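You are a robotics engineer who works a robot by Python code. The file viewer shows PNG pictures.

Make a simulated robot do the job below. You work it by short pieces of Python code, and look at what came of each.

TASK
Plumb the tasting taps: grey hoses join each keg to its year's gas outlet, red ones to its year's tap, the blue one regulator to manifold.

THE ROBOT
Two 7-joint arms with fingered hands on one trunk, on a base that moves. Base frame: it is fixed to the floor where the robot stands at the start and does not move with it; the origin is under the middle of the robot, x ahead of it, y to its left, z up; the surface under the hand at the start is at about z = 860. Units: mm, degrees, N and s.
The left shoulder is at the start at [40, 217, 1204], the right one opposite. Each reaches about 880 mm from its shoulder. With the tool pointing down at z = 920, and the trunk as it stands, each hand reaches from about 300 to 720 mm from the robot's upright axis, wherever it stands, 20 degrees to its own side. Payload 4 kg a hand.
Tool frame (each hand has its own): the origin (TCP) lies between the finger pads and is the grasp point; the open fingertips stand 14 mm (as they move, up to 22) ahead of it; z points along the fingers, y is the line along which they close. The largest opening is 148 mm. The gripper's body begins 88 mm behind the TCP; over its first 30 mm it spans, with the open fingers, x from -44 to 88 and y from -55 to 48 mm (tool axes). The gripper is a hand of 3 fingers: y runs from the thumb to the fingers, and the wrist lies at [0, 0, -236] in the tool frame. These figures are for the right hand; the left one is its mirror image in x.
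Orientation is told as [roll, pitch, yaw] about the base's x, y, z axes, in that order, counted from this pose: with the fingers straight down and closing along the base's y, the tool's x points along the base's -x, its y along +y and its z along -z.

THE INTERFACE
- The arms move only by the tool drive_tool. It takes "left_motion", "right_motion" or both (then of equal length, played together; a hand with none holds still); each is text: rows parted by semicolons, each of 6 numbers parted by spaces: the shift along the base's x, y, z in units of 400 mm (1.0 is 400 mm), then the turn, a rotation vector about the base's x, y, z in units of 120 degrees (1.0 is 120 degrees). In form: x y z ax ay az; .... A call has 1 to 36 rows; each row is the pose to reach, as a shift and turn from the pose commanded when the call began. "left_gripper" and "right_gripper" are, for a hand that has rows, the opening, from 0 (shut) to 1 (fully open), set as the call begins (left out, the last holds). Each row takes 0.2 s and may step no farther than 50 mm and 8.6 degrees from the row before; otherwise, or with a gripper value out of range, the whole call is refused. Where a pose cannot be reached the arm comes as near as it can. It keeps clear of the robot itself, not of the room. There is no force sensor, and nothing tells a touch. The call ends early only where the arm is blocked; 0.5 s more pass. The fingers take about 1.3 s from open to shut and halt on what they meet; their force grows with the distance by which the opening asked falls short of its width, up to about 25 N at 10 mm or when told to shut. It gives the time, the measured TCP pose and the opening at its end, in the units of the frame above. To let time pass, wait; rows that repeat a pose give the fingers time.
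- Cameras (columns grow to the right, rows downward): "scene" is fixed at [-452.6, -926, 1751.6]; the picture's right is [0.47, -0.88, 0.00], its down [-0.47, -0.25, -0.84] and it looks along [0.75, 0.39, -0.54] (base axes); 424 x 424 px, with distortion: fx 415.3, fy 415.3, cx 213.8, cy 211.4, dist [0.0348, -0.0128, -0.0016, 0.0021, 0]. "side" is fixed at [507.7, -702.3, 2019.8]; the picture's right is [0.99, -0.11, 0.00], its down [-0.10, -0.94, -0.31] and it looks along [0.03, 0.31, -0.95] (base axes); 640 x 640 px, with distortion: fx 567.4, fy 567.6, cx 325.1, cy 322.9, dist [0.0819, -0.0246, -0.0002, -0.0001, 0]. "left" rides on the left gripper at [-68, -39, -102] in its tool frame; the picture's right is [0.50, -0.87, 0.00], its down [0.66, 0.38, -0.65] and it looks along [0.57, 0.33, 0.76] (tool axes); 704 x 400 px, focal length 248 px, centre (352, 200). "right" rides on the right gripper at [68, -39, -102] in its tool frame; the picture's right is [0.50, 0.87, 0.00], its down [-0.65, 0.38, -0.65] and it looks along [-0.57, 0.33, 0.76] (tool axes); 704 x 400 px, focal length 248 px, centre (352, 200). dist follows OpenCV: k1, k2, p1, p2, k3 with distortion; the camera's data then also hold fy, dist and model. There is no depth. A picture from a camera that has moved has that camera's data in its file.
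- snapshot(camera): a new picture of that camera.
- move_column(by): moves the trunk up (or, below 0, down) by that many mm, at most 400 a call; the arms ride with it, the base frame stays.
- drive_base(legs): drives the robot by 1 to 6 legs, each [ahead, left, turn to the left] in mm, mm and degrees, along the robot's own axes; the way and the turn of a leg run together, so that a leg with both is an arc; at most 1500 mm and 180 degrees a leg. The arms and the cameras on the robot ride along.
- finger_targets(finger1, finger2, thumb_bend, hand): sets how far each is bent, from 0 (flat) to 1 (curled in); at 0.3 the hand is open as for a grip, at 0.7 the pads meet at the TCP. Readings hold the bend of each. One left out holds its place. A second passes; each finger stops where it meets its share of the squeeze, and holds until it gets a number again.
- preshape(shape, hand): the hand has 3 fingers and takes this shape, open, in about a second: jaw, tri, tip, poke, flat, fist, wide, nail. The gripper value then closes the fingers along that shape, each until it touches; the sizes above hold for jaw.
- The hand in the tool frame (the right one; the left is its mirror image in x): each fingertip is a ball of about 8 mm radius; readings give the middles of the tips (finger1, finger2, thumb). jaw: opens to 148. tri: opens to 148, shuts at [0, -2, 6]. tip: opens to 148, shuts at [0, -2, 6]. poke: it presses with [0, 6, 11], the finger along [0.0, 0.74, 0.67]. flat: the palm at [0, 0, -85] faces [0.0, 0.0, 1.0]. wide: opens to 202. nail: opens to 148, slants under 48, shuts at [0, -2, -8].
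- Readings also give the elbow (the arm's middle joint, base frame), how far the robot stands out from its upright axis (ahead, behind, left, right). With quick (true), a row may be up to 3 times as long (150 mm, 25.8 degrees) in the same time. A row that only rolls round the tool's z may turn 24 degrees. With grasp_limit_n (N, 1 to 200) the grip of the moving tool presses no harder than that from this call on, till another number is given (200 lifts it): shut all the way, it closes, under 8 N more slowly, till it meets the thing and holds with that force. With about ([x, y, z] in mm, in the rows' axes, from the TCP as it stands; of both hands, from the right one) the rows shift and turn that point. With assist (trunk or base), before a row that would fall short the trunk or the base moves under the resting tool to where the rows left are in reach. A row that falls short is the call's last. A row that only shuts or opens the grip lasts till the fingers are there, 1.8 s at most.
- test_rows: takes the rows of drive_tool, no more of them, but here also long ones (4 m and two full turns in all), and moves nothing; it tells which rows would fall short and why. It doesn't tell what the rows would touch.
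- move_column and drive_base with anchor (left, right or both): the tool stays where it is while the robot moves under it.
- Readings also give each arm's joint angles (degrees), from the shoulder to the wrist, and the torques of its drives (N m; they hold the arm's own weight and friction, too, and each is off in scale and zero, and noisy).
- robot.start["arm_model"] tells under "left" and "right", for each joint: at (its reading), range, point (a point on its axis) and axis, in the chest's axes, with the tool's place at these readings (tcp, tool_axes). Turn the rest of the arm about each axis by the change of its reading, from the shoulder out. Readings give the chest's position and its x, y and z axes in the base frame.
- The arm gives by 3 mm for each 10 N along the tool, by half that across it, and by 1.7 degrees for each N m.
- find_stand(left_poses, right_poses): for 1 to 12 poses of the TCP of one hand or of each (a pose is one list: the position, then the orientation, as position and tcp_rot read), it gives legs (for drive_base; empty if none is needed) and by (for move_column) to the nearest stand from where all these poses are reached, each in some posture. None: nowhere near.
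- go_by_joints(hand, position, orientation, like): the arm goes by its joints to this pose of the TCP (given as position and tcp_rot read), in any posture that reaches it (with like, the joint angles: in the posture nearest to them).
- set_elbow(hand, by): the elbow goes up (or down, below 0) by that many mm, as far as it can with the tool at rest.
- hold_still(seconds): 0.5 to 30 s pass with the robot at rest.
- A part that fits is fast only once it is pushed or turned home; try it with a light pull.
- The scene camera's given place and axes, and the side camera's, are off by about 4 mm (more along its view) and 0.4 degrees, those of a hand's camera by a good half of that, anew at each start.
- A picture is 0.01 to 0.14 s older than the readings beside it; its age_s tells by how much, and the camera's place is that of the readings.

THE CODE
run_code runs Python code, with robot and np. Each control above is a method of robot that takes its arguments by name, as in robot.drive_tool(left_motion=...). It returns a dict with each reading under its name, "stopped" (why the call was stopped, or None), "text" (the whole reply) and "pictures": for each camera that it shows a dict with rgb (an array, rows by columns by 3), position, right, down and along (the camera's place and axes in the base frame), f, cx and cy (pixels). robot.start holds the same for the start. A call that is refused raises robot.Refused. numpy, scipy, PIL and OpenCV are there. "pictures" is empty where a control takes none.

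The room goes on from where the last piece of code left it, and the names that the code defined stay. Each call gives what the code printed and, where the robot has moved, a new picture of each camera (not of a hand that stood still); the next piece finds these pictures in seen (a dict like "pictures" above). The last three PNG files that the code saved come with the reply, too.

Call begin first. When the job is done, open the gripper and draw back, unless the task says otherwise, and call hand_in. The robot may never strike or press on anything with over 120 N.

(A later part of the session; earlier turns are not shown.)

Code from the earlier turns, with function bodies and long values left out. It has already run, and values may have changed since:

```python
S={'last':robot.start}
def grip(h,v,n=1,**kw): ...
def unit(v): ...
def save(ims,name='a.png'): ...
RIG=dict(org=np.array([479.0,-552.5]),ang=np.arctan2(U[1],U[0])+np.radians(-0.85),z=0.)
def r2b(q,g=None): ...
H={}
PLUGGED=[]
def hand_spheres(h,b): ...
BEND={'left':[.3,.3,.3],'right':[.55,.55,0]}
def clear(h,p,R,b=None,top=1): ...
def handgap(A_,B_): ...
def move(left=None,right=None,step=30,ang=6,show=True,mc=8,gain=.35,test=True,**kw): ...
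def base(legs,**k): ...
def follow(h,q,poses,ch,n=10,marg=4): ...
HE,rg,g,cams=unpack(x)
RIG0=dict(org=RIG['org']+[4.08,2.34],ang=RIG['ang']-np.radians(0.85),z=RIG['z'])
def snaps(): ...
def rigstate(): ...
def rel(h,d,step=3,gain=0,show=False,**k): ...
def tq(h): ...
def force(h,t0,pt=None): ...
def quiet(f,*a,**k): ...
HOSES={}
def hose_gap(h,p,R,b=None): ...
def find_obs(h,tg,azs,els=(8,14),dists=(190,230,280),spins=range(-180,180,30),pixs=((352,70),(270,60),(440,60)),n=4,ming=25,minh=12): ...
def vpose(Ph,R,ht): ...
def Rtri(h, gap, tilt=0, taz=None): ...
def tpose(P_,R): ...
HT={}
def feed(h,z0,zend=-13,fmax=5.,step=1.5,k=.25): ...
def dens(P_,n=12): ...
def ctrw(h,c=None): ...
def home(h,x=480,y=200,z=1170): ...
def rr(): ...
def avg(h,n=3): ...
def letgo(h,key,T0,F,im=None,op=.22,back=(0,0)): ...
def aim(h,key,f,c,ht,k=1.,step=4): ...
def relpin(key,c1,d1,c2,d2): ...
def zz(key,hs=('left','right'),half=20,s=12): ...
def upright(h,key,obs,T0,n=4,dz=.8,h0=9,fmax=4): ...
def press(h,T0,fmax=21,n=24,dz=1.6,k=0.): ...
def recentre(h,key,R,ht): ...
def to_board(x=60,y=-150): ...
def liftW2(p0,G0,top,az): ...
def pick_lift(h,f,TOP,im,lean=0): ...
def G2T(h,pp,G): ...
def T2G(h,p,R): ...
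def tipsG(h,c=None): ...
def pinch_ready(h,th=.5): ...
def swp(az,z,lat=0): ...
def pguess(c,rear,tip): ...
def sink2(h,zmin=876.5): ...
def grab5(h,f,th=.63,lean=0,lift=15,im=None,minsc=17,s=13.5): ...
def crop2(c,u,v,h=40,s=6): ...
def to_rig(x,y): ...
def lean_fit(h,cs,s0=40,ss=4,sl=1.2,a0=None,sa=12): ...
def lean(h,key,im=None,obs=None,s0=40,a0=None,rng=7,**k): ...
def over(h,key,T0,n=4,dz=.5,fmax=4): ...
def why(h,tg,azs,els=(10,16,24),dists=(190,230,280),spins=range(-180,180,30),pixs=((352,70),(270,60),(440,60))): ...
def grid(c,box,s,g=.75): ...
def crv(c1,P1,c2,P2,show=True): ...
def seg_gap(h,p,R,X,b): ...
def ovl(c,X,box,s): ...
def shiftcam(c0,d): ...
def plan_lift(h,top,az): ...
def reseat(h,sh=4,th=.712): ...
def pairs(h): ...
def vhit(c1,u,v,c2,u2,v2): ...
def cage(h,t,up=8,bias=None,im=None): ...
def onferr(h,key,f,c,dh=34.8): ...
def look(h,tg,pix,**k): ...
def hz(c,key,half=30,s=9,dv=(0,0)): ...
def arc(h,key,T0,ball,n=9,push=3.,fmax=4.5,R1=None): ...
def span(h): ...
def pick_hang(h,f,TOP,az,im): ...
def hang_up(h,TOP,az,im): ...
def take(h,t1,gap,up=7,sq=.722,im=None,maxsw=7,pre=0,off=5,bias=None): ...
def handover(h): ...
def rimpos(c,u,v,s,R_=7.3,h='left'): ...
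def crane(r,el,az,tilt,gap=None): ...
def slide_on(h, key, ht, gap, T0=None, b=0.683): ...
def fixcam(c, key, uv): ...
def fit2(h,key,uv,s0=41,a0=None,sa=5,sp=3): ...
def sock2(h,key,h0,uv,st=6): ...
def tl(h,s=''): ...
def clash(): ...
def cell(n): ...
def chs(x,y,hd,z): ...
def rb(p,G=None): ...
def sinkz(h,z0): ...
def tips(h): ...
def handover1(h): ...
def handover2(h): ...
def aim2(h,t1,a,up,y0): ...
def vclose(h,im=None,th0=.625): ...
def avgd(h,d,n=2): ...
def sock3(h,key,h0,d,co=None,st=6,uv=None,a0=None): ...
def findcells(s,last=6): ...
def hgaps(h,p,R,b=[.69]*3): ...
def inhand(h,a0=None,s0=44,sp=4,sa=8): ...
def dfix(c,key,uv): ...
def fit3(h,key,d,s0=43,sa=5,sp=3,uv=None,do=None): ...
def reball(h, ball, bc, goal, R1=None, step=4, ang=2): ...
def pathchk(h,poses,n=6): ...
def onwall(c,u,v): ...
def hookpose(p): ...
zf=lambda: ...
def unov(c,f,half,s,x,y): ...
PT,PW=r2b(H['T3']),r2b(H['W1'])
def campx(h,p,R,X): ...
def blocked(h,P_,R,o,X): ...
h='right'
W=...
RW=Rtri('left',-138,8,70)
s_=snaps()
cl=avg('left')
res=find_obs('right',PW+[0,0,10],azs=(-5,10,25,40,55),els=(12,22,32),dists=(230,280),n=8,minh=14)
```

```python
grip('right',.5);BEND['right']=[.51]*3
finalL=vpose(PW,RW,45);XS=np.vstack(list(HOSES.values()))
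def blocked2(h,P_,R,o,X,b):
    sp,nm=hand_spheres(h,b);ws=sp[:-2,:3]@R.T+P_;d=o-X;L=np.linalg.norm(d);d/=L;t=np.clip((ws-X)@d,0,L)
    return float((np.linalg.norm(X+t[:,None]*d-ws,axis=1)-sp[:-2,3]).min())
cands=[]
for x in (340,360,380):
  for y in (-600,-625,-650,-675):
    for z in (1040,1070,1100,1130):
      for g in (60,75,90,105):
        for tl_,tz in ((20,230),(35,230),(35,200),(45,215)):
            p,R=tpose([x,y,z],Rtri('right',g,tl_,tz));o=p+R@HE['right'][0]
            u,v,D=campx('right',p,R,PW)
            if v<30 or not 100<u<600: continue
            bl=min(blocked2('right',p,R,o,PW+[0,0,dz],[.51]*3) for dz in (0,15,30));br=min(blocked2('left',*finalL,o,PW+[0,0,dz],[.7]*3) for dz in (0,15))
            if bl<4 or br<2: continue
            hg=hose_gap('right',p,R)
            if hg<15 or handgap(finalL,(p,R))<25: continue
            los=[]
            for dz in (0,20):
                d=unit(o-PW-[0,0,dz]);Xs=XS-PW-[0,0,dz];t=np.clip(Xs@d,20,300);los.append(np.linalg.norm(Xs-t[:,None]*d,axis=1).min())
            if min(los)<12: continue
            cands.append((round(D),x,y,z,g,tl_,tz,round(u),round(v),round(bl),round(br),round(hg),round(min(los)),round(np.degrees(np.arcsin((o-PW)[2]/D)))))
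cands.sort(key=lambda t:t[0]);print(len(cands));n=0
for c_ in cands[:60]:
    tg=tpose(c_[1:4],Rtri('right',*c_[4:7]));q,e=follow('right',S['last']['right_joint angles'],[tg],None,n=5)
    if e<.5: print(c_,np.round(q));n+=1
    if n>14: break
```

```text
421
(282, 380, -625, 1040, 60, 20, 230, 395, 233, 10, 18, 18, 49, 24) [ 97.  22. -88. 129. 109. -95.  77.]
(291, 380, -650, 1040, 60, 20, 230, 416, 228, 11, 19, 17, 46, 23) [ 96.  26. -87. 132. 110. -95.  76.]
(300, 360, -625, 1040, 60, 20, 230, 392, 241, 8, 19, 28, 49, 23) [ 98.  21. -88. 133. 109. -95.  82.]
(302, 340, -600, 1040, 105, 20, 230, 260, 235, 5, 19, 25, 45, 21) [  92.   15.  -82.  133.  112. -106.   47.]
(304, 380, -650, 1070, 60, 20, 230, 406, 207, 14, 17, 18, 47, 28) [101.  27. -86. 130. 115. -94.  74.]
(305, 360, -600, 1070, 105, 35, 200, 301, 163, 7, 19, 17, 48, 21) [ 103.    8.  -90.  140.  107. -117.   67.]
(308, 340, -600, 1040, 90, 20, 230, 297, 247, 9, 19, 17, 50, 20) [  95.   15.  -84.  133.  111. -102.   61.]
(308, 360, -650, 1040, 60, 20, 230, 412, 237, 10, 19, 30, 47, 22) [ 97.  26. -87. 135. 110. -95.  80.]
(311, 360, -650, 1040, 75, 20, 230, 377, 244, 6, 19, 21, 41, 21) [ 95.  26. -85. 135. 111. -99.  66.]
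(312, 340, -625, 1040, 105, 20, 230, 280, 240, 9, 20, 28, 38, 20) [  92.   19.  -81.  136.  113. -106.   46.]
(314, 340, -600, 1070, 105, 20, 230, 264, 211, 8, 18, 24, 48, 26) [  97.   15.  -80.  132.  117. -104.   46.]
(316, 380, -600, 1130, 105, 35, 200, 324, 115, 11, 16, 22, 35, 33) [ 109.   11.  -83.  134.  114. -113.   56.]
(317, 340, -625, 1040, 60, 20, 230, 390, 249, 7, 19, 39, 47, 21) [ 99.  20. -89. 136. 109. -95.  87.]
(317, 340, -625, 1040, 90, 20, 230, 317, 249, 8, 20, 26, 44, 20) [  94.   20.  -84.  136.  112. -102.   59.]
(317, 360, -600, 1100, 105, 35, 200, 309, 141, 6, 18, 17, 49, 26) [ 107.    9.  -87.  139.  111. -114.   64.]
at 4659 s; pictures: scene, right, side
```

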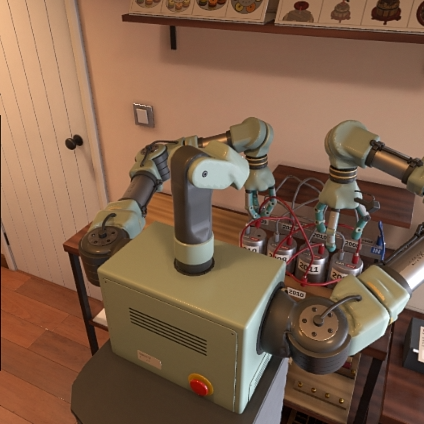

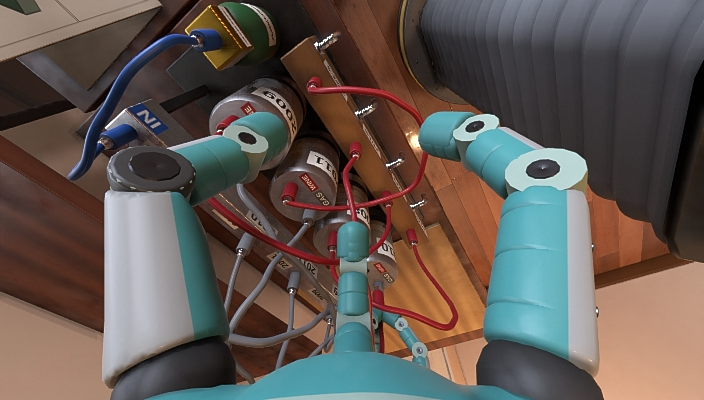

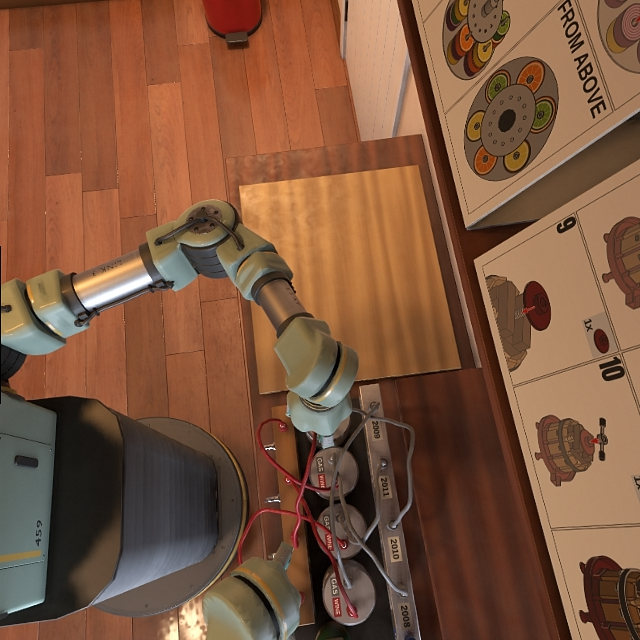

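```python
W=[tpose([360,-770,1150],Rtri('right',95,14,220)),tpose([358,-680,1120],Rtri('right',68,20,230)),tpose([374,-652,1075],Rtri('right',60,20,230))]
pathchk('right',W,n=4)
for w in W: move(right=w,step=10,ang=4,show=False)
cl=avg('left');cr=avg('right');print(cl['d'],cl.get('nh'),cr['d'],cr.get('nh'),pairs('left'))
save([hz(cl,'W1',half=36,s=8,dv=(-8,12)),hz(cr,'W1',half=36,s=8,dv=(5,20))],'/tmp/a.png')
```

```text
clear [137, 146, 155, 166] hose [63, 68, 73, 80] hands [143, 148, 154, 162]
  clear [159, 152, 148, 141] hose [67, 55, 46, 41] hands [148, 135, 123, 113]
  clear [131, 119, 107, 95] hose [35, 31, 27, 23] hands [107, 101, 97, 92]
   (array([103.19,  26.84, -87.08, 131.55, 115.53, -92.47,  74.45]), np.float64(0.006247385891635002))
[-3.96  1.72 -1.47] 1 [-1.86  1.77 -1.73] 1 [14.7, 19.7, 19.1]
  hole px [382.  107.2]
  hole px [403.1 209.4]
at 4665 s; pictures: scene, right, side, a.png
```

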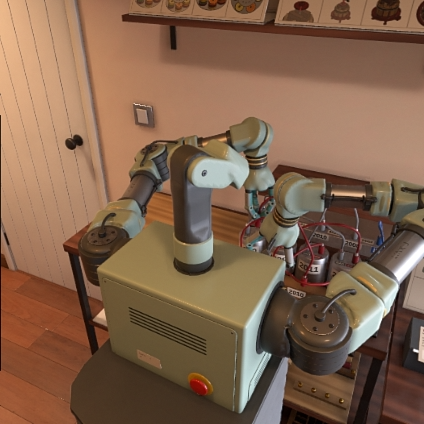

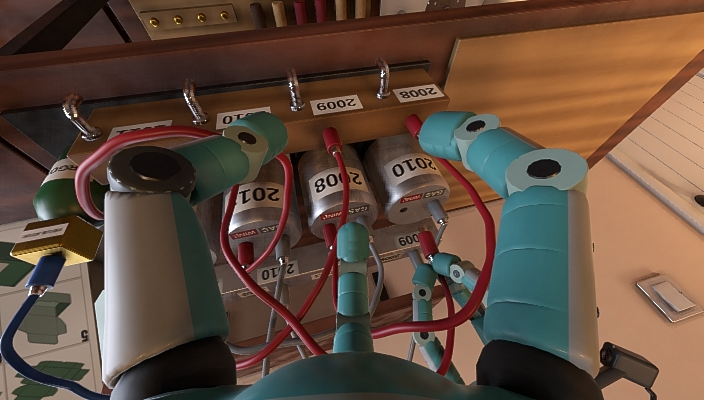

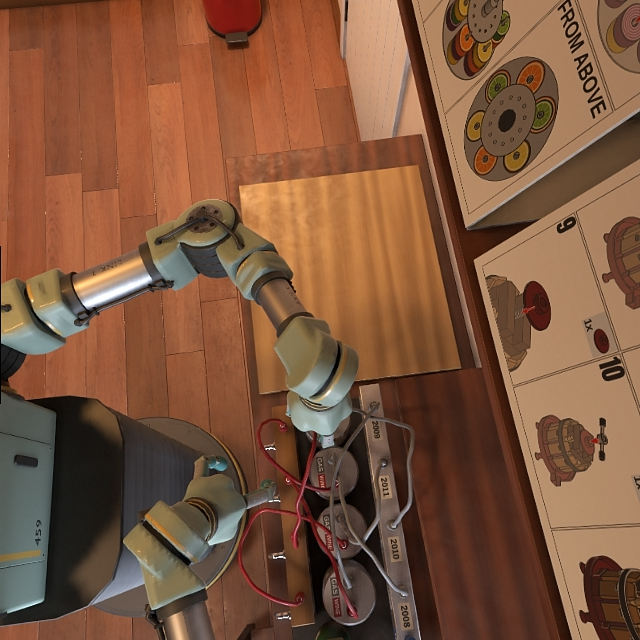

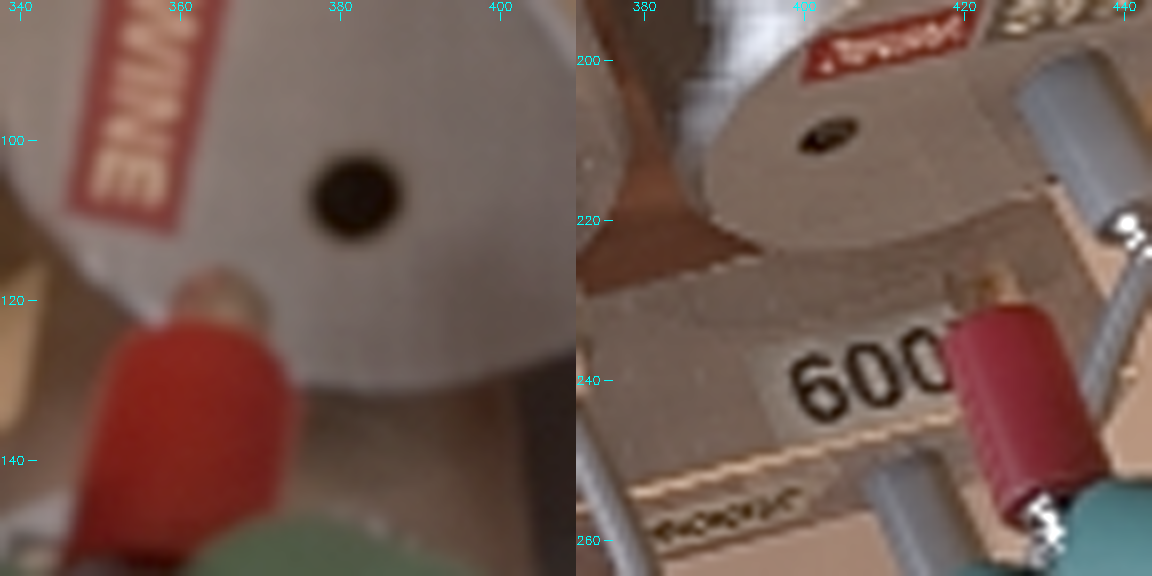

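```python
h='left';uvR=(403.1,209.4);dL=np.array(cl['d']);dO=np.array(cr['d'])
b=relpin('W1',cl,np.array([365-382,122-107.2]),cr,np.array([422-403.1,228.3-209.4]))
HT[h]['aw']=np.array([0,0,-1.]);co,c,f,ball,im=fit3(h,'W1',dL,s0=41,sa=5,do=dO);save(im,'/tmp/a.png')
```

```text
ball [-13.3   5.   36.5] [0.4 0.4]
  a [ 0.09  0.13 -0.99] ball [-13.    3.8  36.1] ball-ctr [  4.7   6.1 -47.3] ctr [-17.7  -2.4  83.4] sc 29
at 4665 s; pictures: a.png
```

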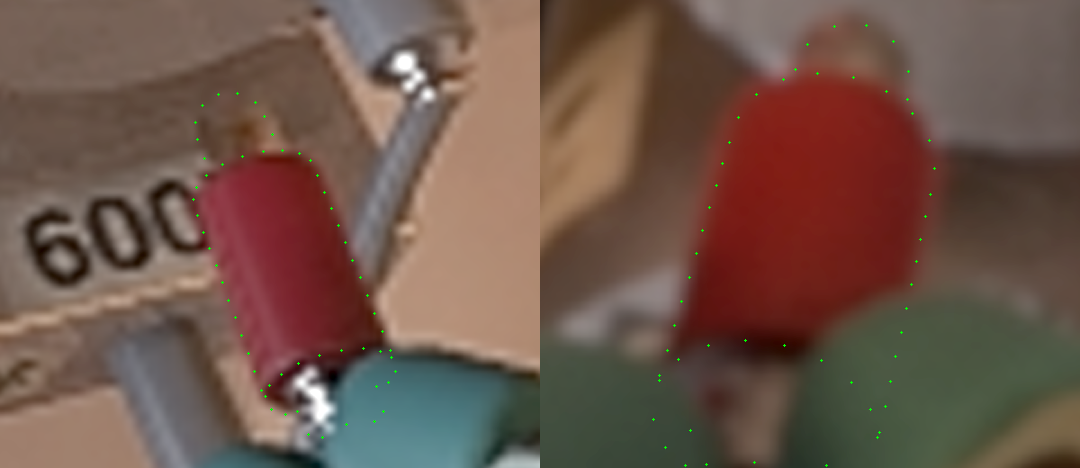

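```python
RW=Rtri('left',-140,13,62);print(clear(h,*vpose(PW,RW,33),b=[.69]*3),hgaps(h,*vpose(PW,RW,33)));T00=tq(h)
reball(h,np.array([-13.1,4.3,36.3]),np.array([4.7,6.5,-47.2]),[0,0,12],RW);print(force(h,T00).round(1),pairs(h))
co,c,f,ball,im=fit3(h,'W1',dL,s0=40,sa=4,do=dO);save(im,'/tmp/a.png');cl,cr=c,co
save([hz(cl,'W1',half=26,s=10,dv=(0,10)),hz(cr,'W1',half=26,s=10,dv=(5,12))],'/tmp/b.png')
```

```text
(13.8, 'plugG1', 'f3_2') {'A': (-8, 'f3_1'), 'D': (6, 'f2_0'), 'R1': (4, 'palm')}
[ 1.1 -0.4 -0.7] [13.4, 19.7, 17.8]
  a [ 0.04  0.06 -1.  ] ball [ 0.3  0.1 10.1] ball-ctr [  2.6   2.4 -49. ] ctr [-2.4 -2.3 59. ] sc 30
  hole px [367.1 115.1]
  hole px [403.3 209.1]
at 4668 s; pictures: scene, left, side, a.png, b.png
```

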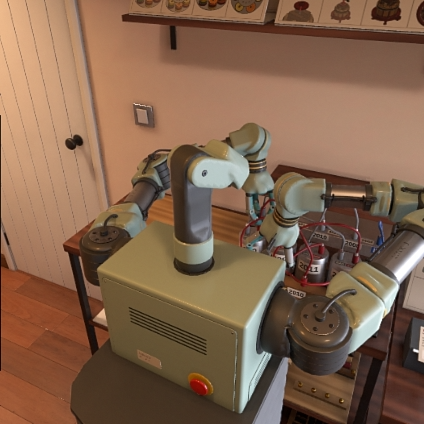

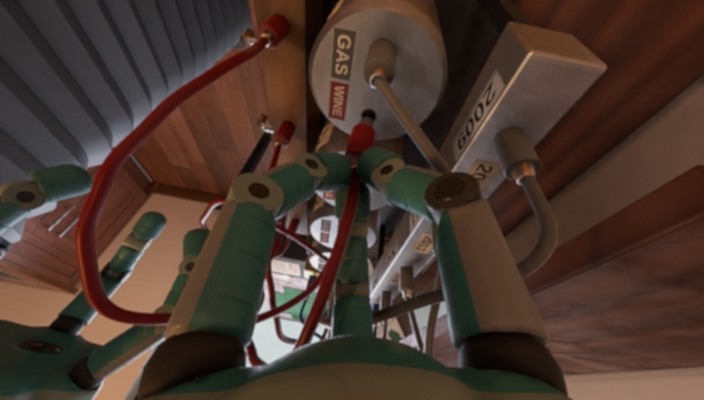

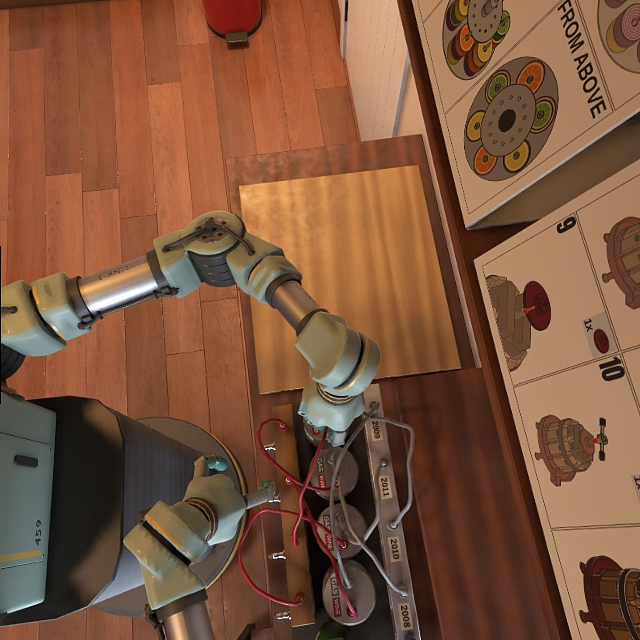

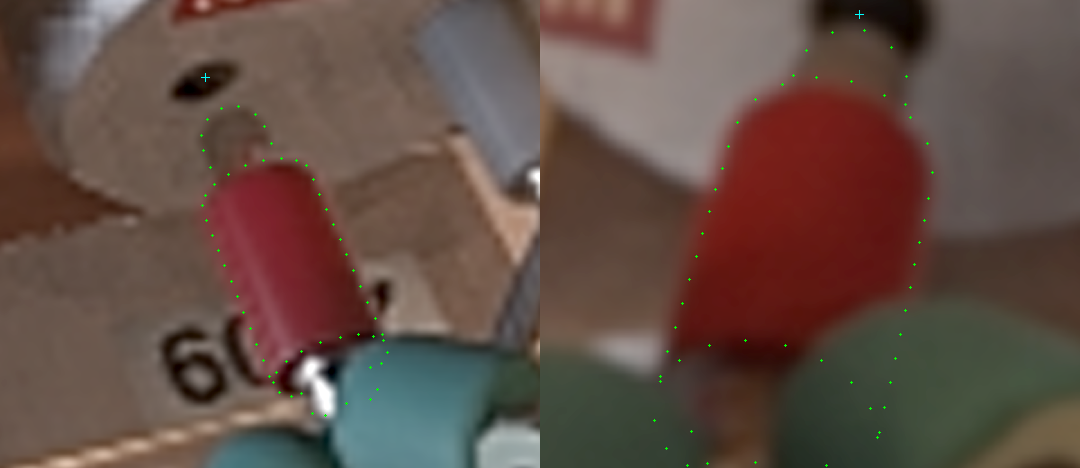

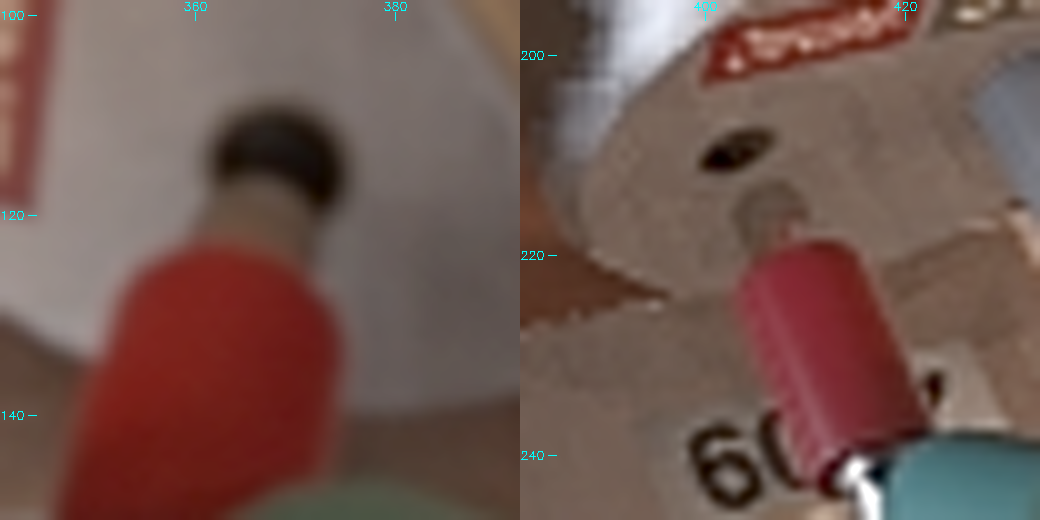

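```python
b=relpin('W1',cl,np.array([366.2-368.3,122-115.3]),cr,np.array([406.4-403.1,215.9-209.5]))
m_=b*.7+ball*.3;quiet(rel,h,[-m_[0],-m_[1],-3],step=2)
z,F,T0=feed(h,m_[2]-3-4.3,zend=-8.5,fmax=2.8,k=0)
dL=dL+dfix(cl,'W1',(368.3,115.3));print(dL)
c,f,top,ctr,im=sock3(h,'W1',7,dL,co=dO,uv=(403.1,209.5),st=4);save(im,'/tmp/a.png')
```

```text
ball [-0.4  0.5  9.7] [0.4 0.4]
[(np.float64(1.0), [-0.5, 0.6, 1.0]), (np.float64(-0.5), [-0.6, 0.6, 0.7]), (np.float64(-2.0), [-0.6, 0.9, 1.3]), (np.float64(-3.5), [-0.7, 0.7, 0.7]), (np.float64(-5.0), [-0.6, 0.6, 1.3]), (np.float64(-6.5), [-0.7, 0.7, 2.3]), (np.float64(-8.0), [-1.1, 0.9, 3.3])]
[-4.82  1.65 -1.45]
   W1 gap 9.1 a [ 0.07  0.06 -1.  ] sc 29 top [-2.8 -2.5 42.6] grip [-2.7 -1.7 47. ] [13.4, 17.9, 16.1]
at 4672 s; pictures: scene, left, side, a.png
```

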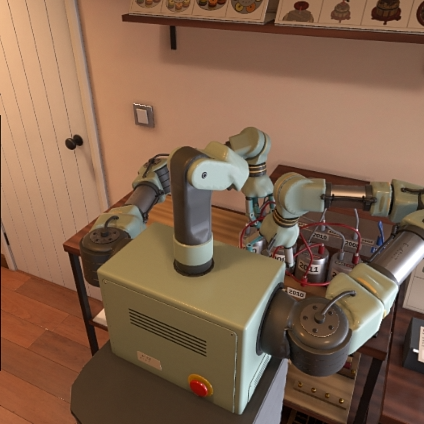

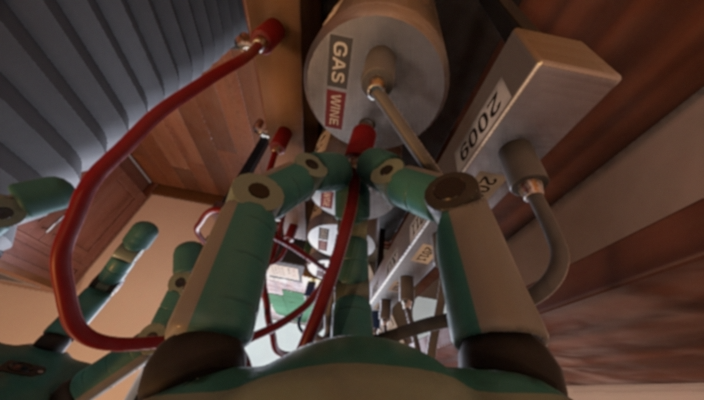

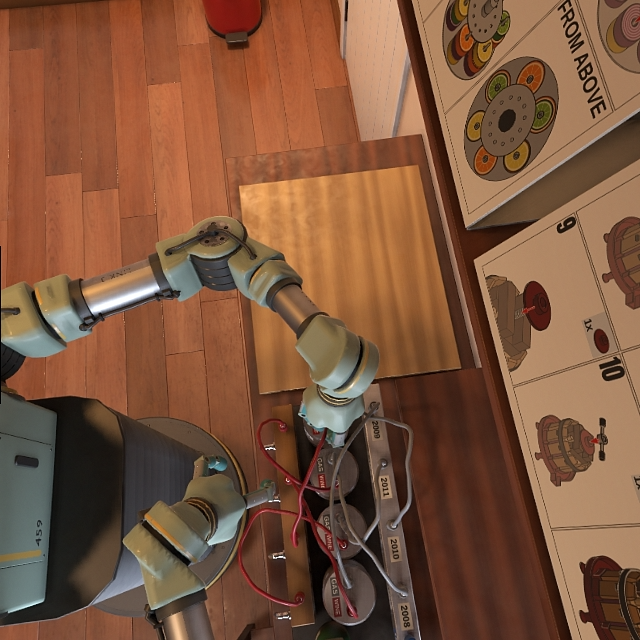

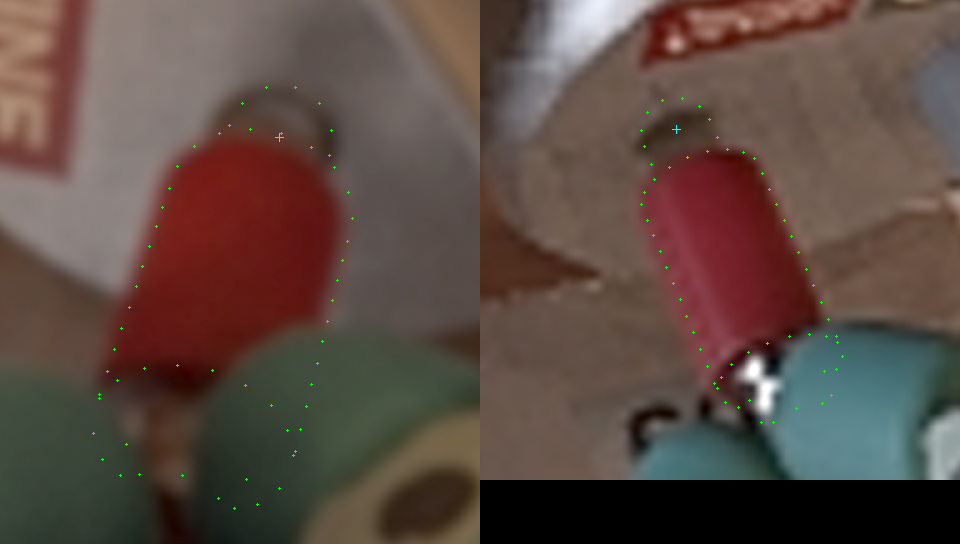

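```python
quiet(rel,h,[2.4,2.,0],step=2);print(force(h,T0).round(1))
F=press(h,T0,fmax=7.5,dz=1.2,k=.1,n=10)
c,f,top,ctr,im=sock3(h,'W1',5,dL,co=dO,uv=(403.1,209.5),st=3);save(im,'/tmp/a.png')
```

```text
[-0.7  0.3  3. ]
  press [3.1, 3.6, 3.7, 4.7, 4.5, 5.4, 6.2, 7.5, 8.9] lat [-1.2  0.8]
   W1 gap 5.4 a [ 0.11  0.06 -0.99] sc 26 top [-4.3 -2.9 38.8] grip [-0.5 -0.5 41. ] [12.3, 15.3, 15.6]
at 4678 s; pictures: scene, left, side, a.png
```

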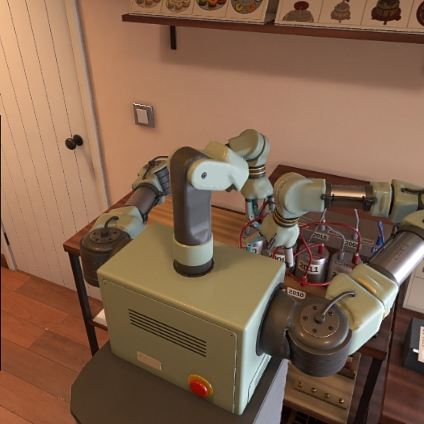

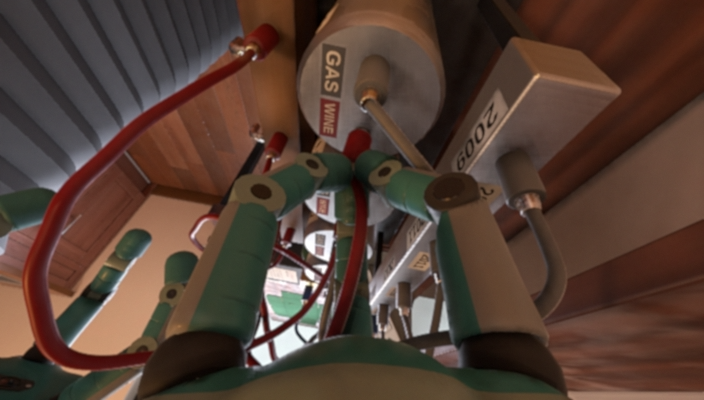

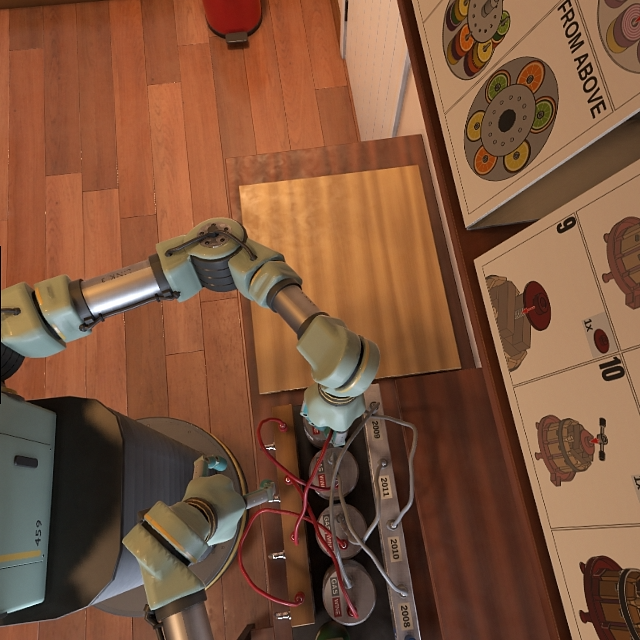

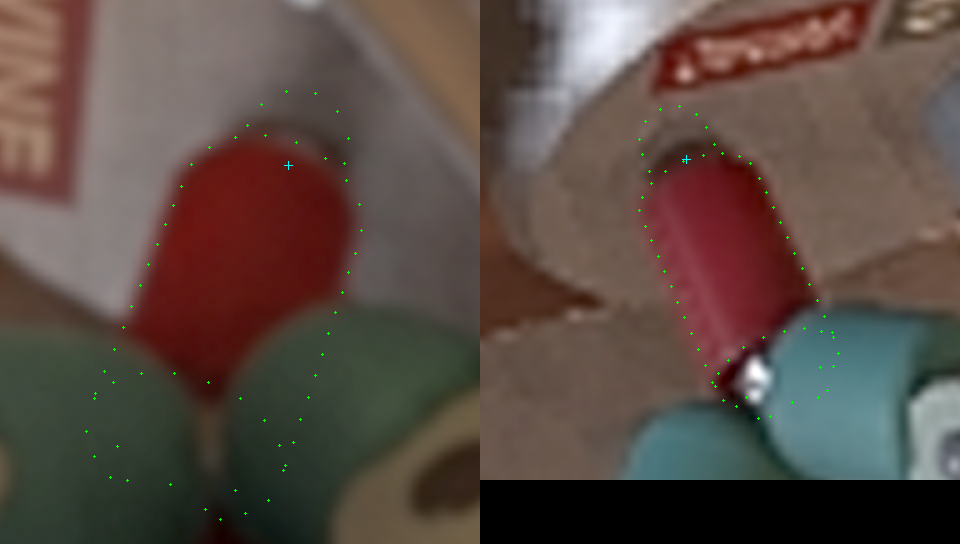

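```python
for i in range(2): quiet(rel,h,[1.3,.9,.2],step=2);print(force(h,T0).round(1),pairs(h))
c,f,top,ctr,im=sock3(h,'W1',4,dL,co=dO,uv=(403.1,209.5),st=3);save(im,'/tmp/a.png')
```

```text
[-1.4  0.6  7.9] [12.3, 15.3, 15.6]
[-0.9  0.8  6.8] [14.4, 16.5, 16.8]
   W1 gap 4.4 a [ 0.08  0.01 -1.  ] sc 26 top [-2.8 -0.9 37.9] grip [ 0.9  0.9 40.4] [14.4, 16.5, 16.8]
at 4679 s; pictures: scene, side, a.png
```

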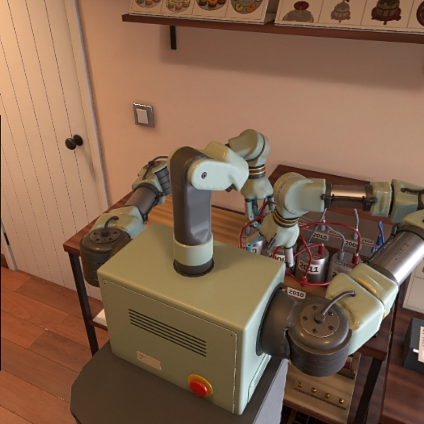

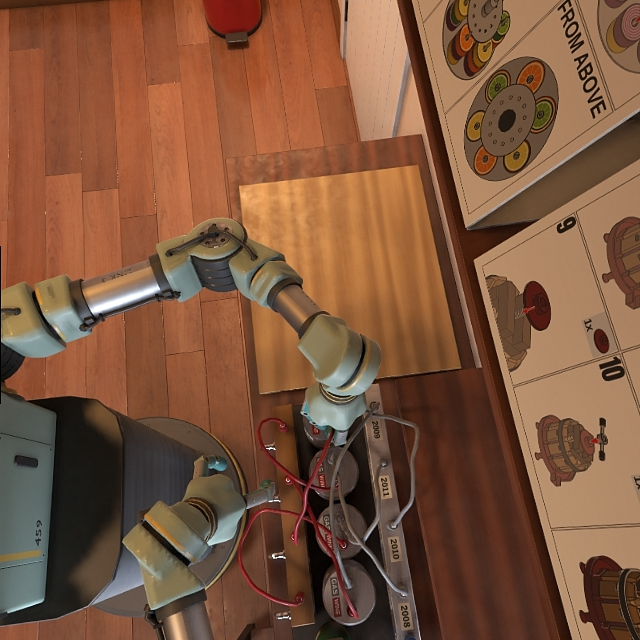

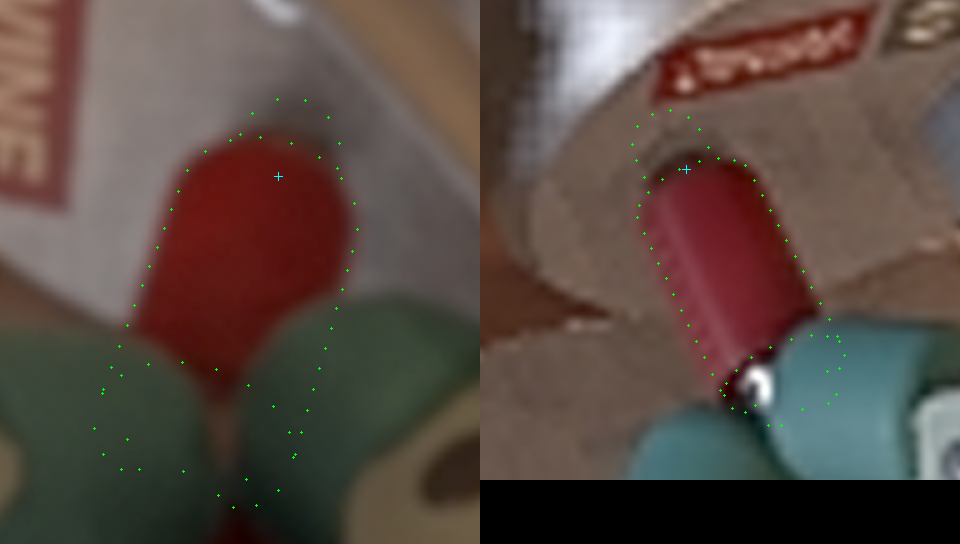

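```python
quiet(rel,h,[1.5,.3,0],step=2);print(force(h,T0).round(1),pairs(h))
F=press(h,T0,fmax=15,dz=1.2,k=.08,n=12)
c,f,top,ctr,im=sock3(h,'W1',2,dL,co=dO,uv=(403.1,209.5),st=3);save(im,'/tmp/a.png')
```

```text
[-1.2 -0.1  6.6] [13.4, 14.9, 16.4]
  press [7.8, 8.1, 9.9, 9.3, 9.1, 9.2, 11.0, 14.1, 16.0] lat [-6.   3.4]
   W1 gap -1.0 a [-0.   -0.01 -1.  ] sc 26 top [ 0.4 -0.  32.7] grip [ 4.1  0.8 34.6] [13.1, 14.2, 17.8]
at 4686 s; pictures: scene, left, side, a.png
```

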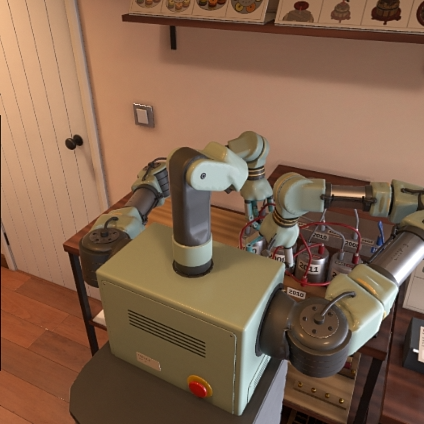

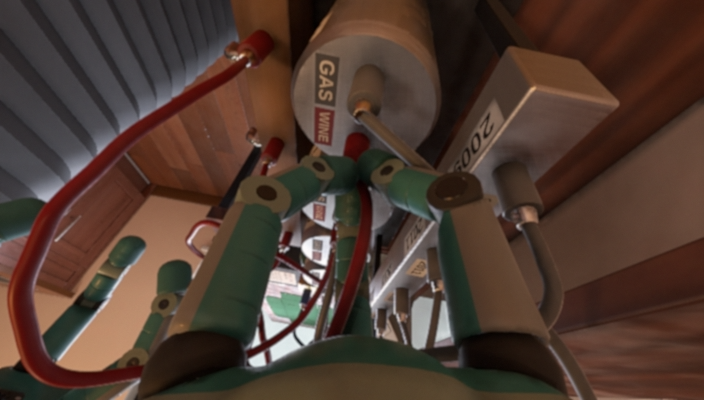

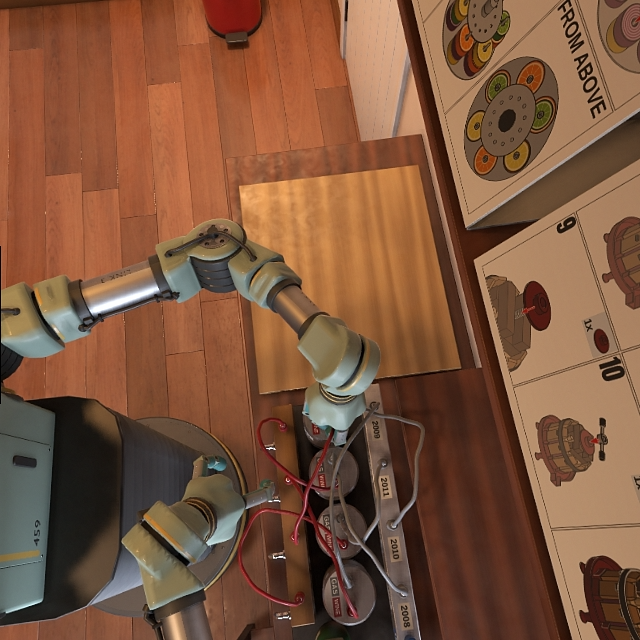

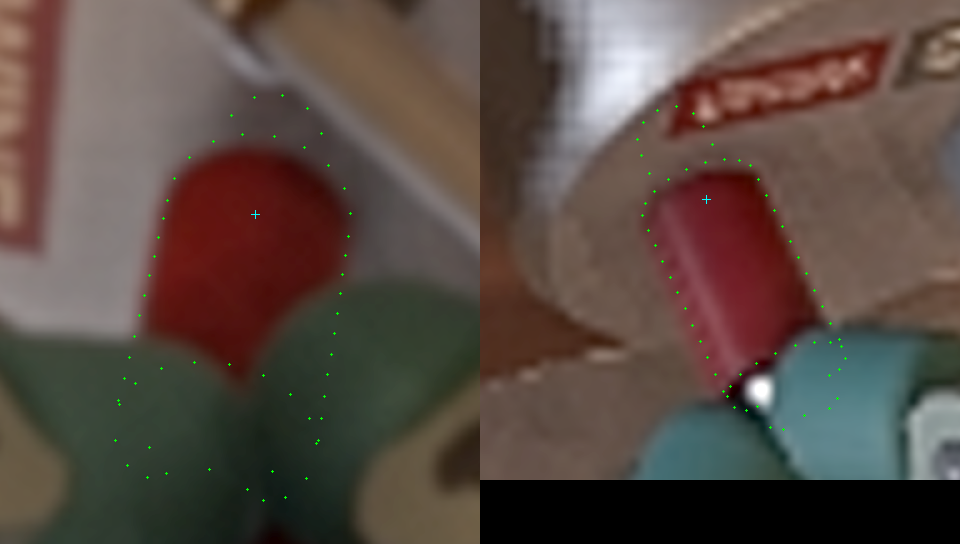

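```python
quiet(rel,h,[-1.8,.9,0],step=2);print(force(h,T0).round(1))
F=press(h,T0,fmax=22,dz=1.2,k=.12,n=8)
letgo(h,'W1',T0,F,None,op=.17,back=(-1,0))
c,f,top,ctr,im=sock3(h,'W1',1,dL,co=dO,uv=(403.1,209.5),st=2);save(im,'/tmp/a.png')
```

```text
[ 2.5  1.4 12.9]
  press [15.0, 16.9, 20.1, 21.6, 20.8, 22.8] lat [-6.1 -0.7]
  pull [12.5, 9.8, 7.7, 5.7, 6.1, 4.7, 3.6, 2.8, 1.4, 0.0, -1.4, -3.4]
no holes
   W1 gap 8.2 x [ 1.01  0.04  8.2  -8.61 -5.54] sc 21.8 holes None [0. 0. 0.]
   W1 gap 0.9 a [ 0.02 -0.03 -1.  ] sc 33 top [-0.9  0.3 34.6] grip [-1.4  4.5 52. ] [35.8, 35.0, 36.5]
at 4701 s; pictures: scene, left, side, a.png
```

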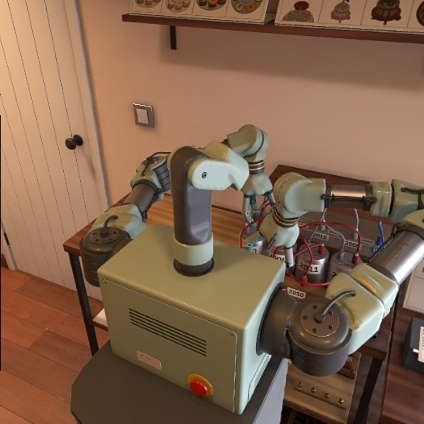

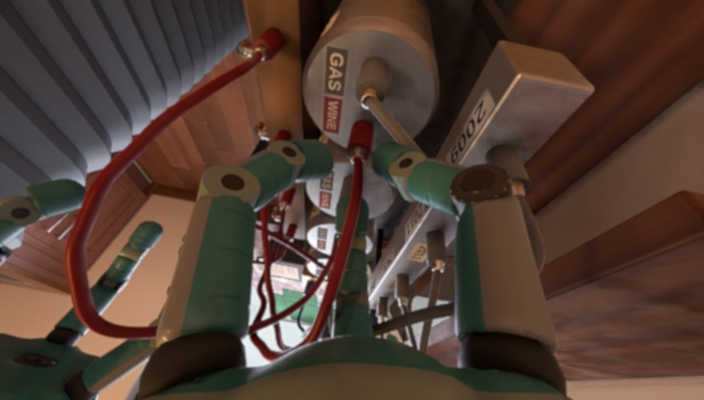

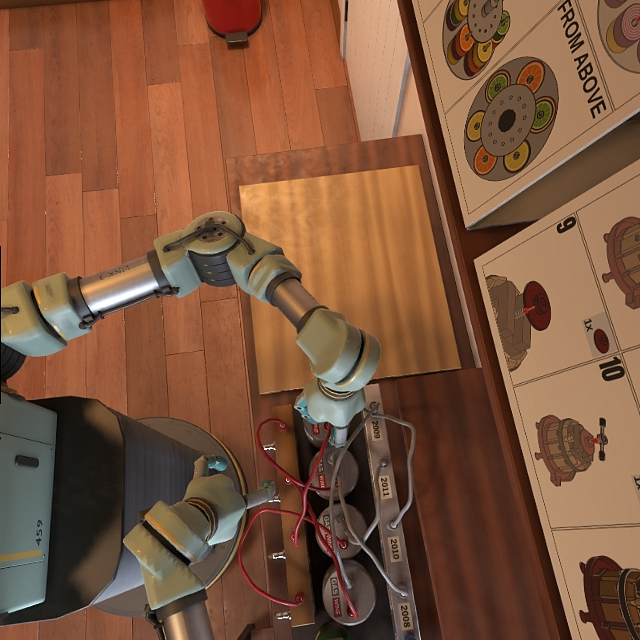

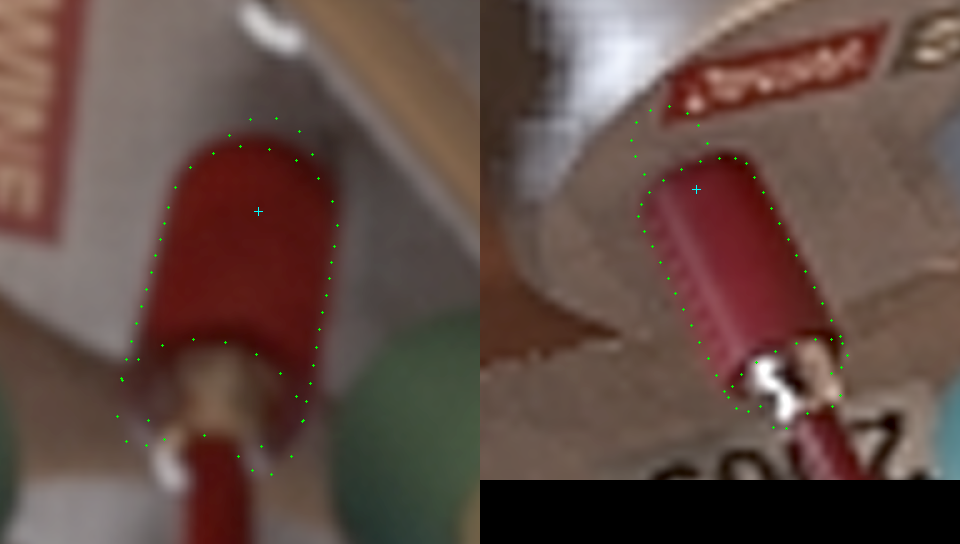

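```python
PLUGGED.append('W1') if isinstance(PLUGGED,list) else PLUGGED.add('W1')
quiet(rel,h,[0,0,18],step=5,gain=.5);grip(h,.26);BEND[h]=[.7-.385*.26]*3;T00=tq(h)
for d in ([0,4,30],[0,10,35],[0,20,40]):
    quiet(rel,h,d,step=7,gain=.5);print(force(h,T00).round(1))
print(ctrw(h),PLUGGED)
```

```text
[ 0.4 -0.6 -0.6]
[-0.  -0.2 -0. ]
[-0.3 -0.1  0. ]
[ 526.26 -525.89 1186.75] ['M3', 'G3', 'M2', 'M5', 'REG', 'M4', 'G2', 'G1', 'T4', 'W3', 'M1', 'G4', 'T1', 'W2', 'T2', 'W4', 'T3', 'W1']
at 4708 s; pictures: scene, left, side
```

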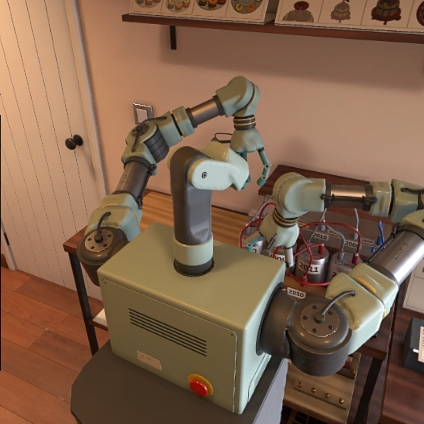

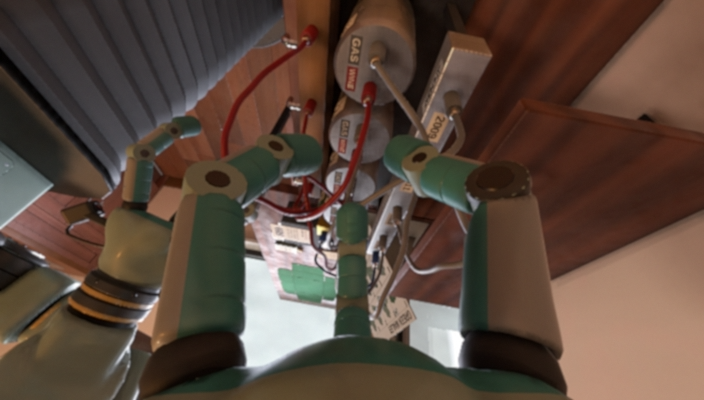

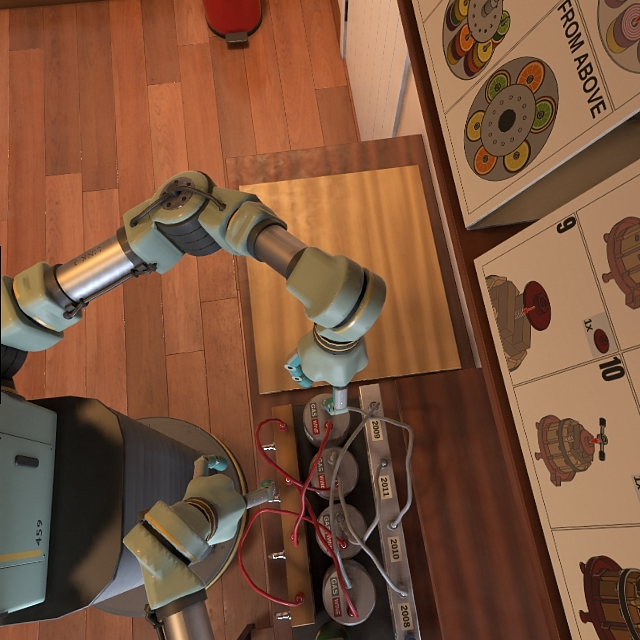

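```python
move(right=tpose([358,-680,1150],Rtri('right',68,20,230)),step=12,show=False)
quiet(rel,'left',[-30,40,15],step=10,gain=.5)
b=S['last']['robot x, y, heading'];base([[-170-b[0],0,0]])
grip('left',.5);grip('right',.5);BEND['left']=[.51]*3;BEND['right']=[.51]*3
home('left');home('right')
rigstate();print(RIG,RIG0)
for k in ('M1','M2','M3','M4','M5','REG'):
    p=r2b(H[k]);p0=r2b(H[k],RIG0);e=lambda p:644.5+0.031*(-507-p[1])-p[0];print(k,p.round(),p0.round(),'to edge now %.0f start %.0f'%(e(p),e(p0)))
def sideavg(n=4):
    cs=[snaps() for i in range(n)];c=dict(cs[-1]);c['rgb']=np.mean([x['rgb'] for x in cs],0).astype(np.uint8);return c
SREF=sideavg();RIGREF={k:(v.copy() if hasattr(v,'copy') else v) for k,v in RIG.items()}
save([grid(SREF,(370,640,220,480),4)],'/tmp/a.png')
```

```text
base [-171.6, -635.7, 0.3] None
plan [105.  55. -78. 123. 122. -99.  70.] 0.0
left [ 308.6 -435.7 1170.3] [  30.1   -0.1 -119.8] gap 73.0 q [104  56 -77 124 122 -99  70] elb [  88 -134 1290]
plan [104.  56. -78. 123. 121. -99.  70.] 0.0
right [ 309.5 -835.7 1171.5] [ 29.8   0.1 -60.1] gap 73.9 q [107  56 -80 123 122 -98  70] elb [   91 -1134  1299]
M1 [ 603.55 -539.64 1033.4 ] before shelf edge 42.0
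M5 [ 615.46 -892.98 1033.4 ] before shelf edge 41.0
corner shifts [36.2, 38.3, 86.3, 87.2, 60.5] turn -6.4
{'org': array([ 440.82, -545.08]), 'ang': np.float64(-1.5371148194276973), 'z': np.float64(2.763954789367813)} {'org': array([ 482.04, -547.28]), 'ang': np.float64(-1.4260361110946889), 'z': np.float64(2.763954789367813)}
M1 [ 604. -540. 1033.] [ 643. -524. 1033.] to edge now 42 start 2
M2 [ 607. -635. 1033.] [ 657. -618. 1033.] to edge now 42 start -9
M3 [ 610. -730. 1033.] [ 671. -712. 1033.] to edge now 41 start -20
M4 [ 613. -824. 1033.] [ 684. -806. 1033.] to edge now 41 start -31
M5 [ 615. -893. 1033.] [ 694. -874. 1033.] to edge now 41 start -38
REG [ 499. -912. 1000.] [ 580. -906. 1000.] to edge now 159 start 77
at 4721 s; pictures: scene, right, left, side, a.png
```

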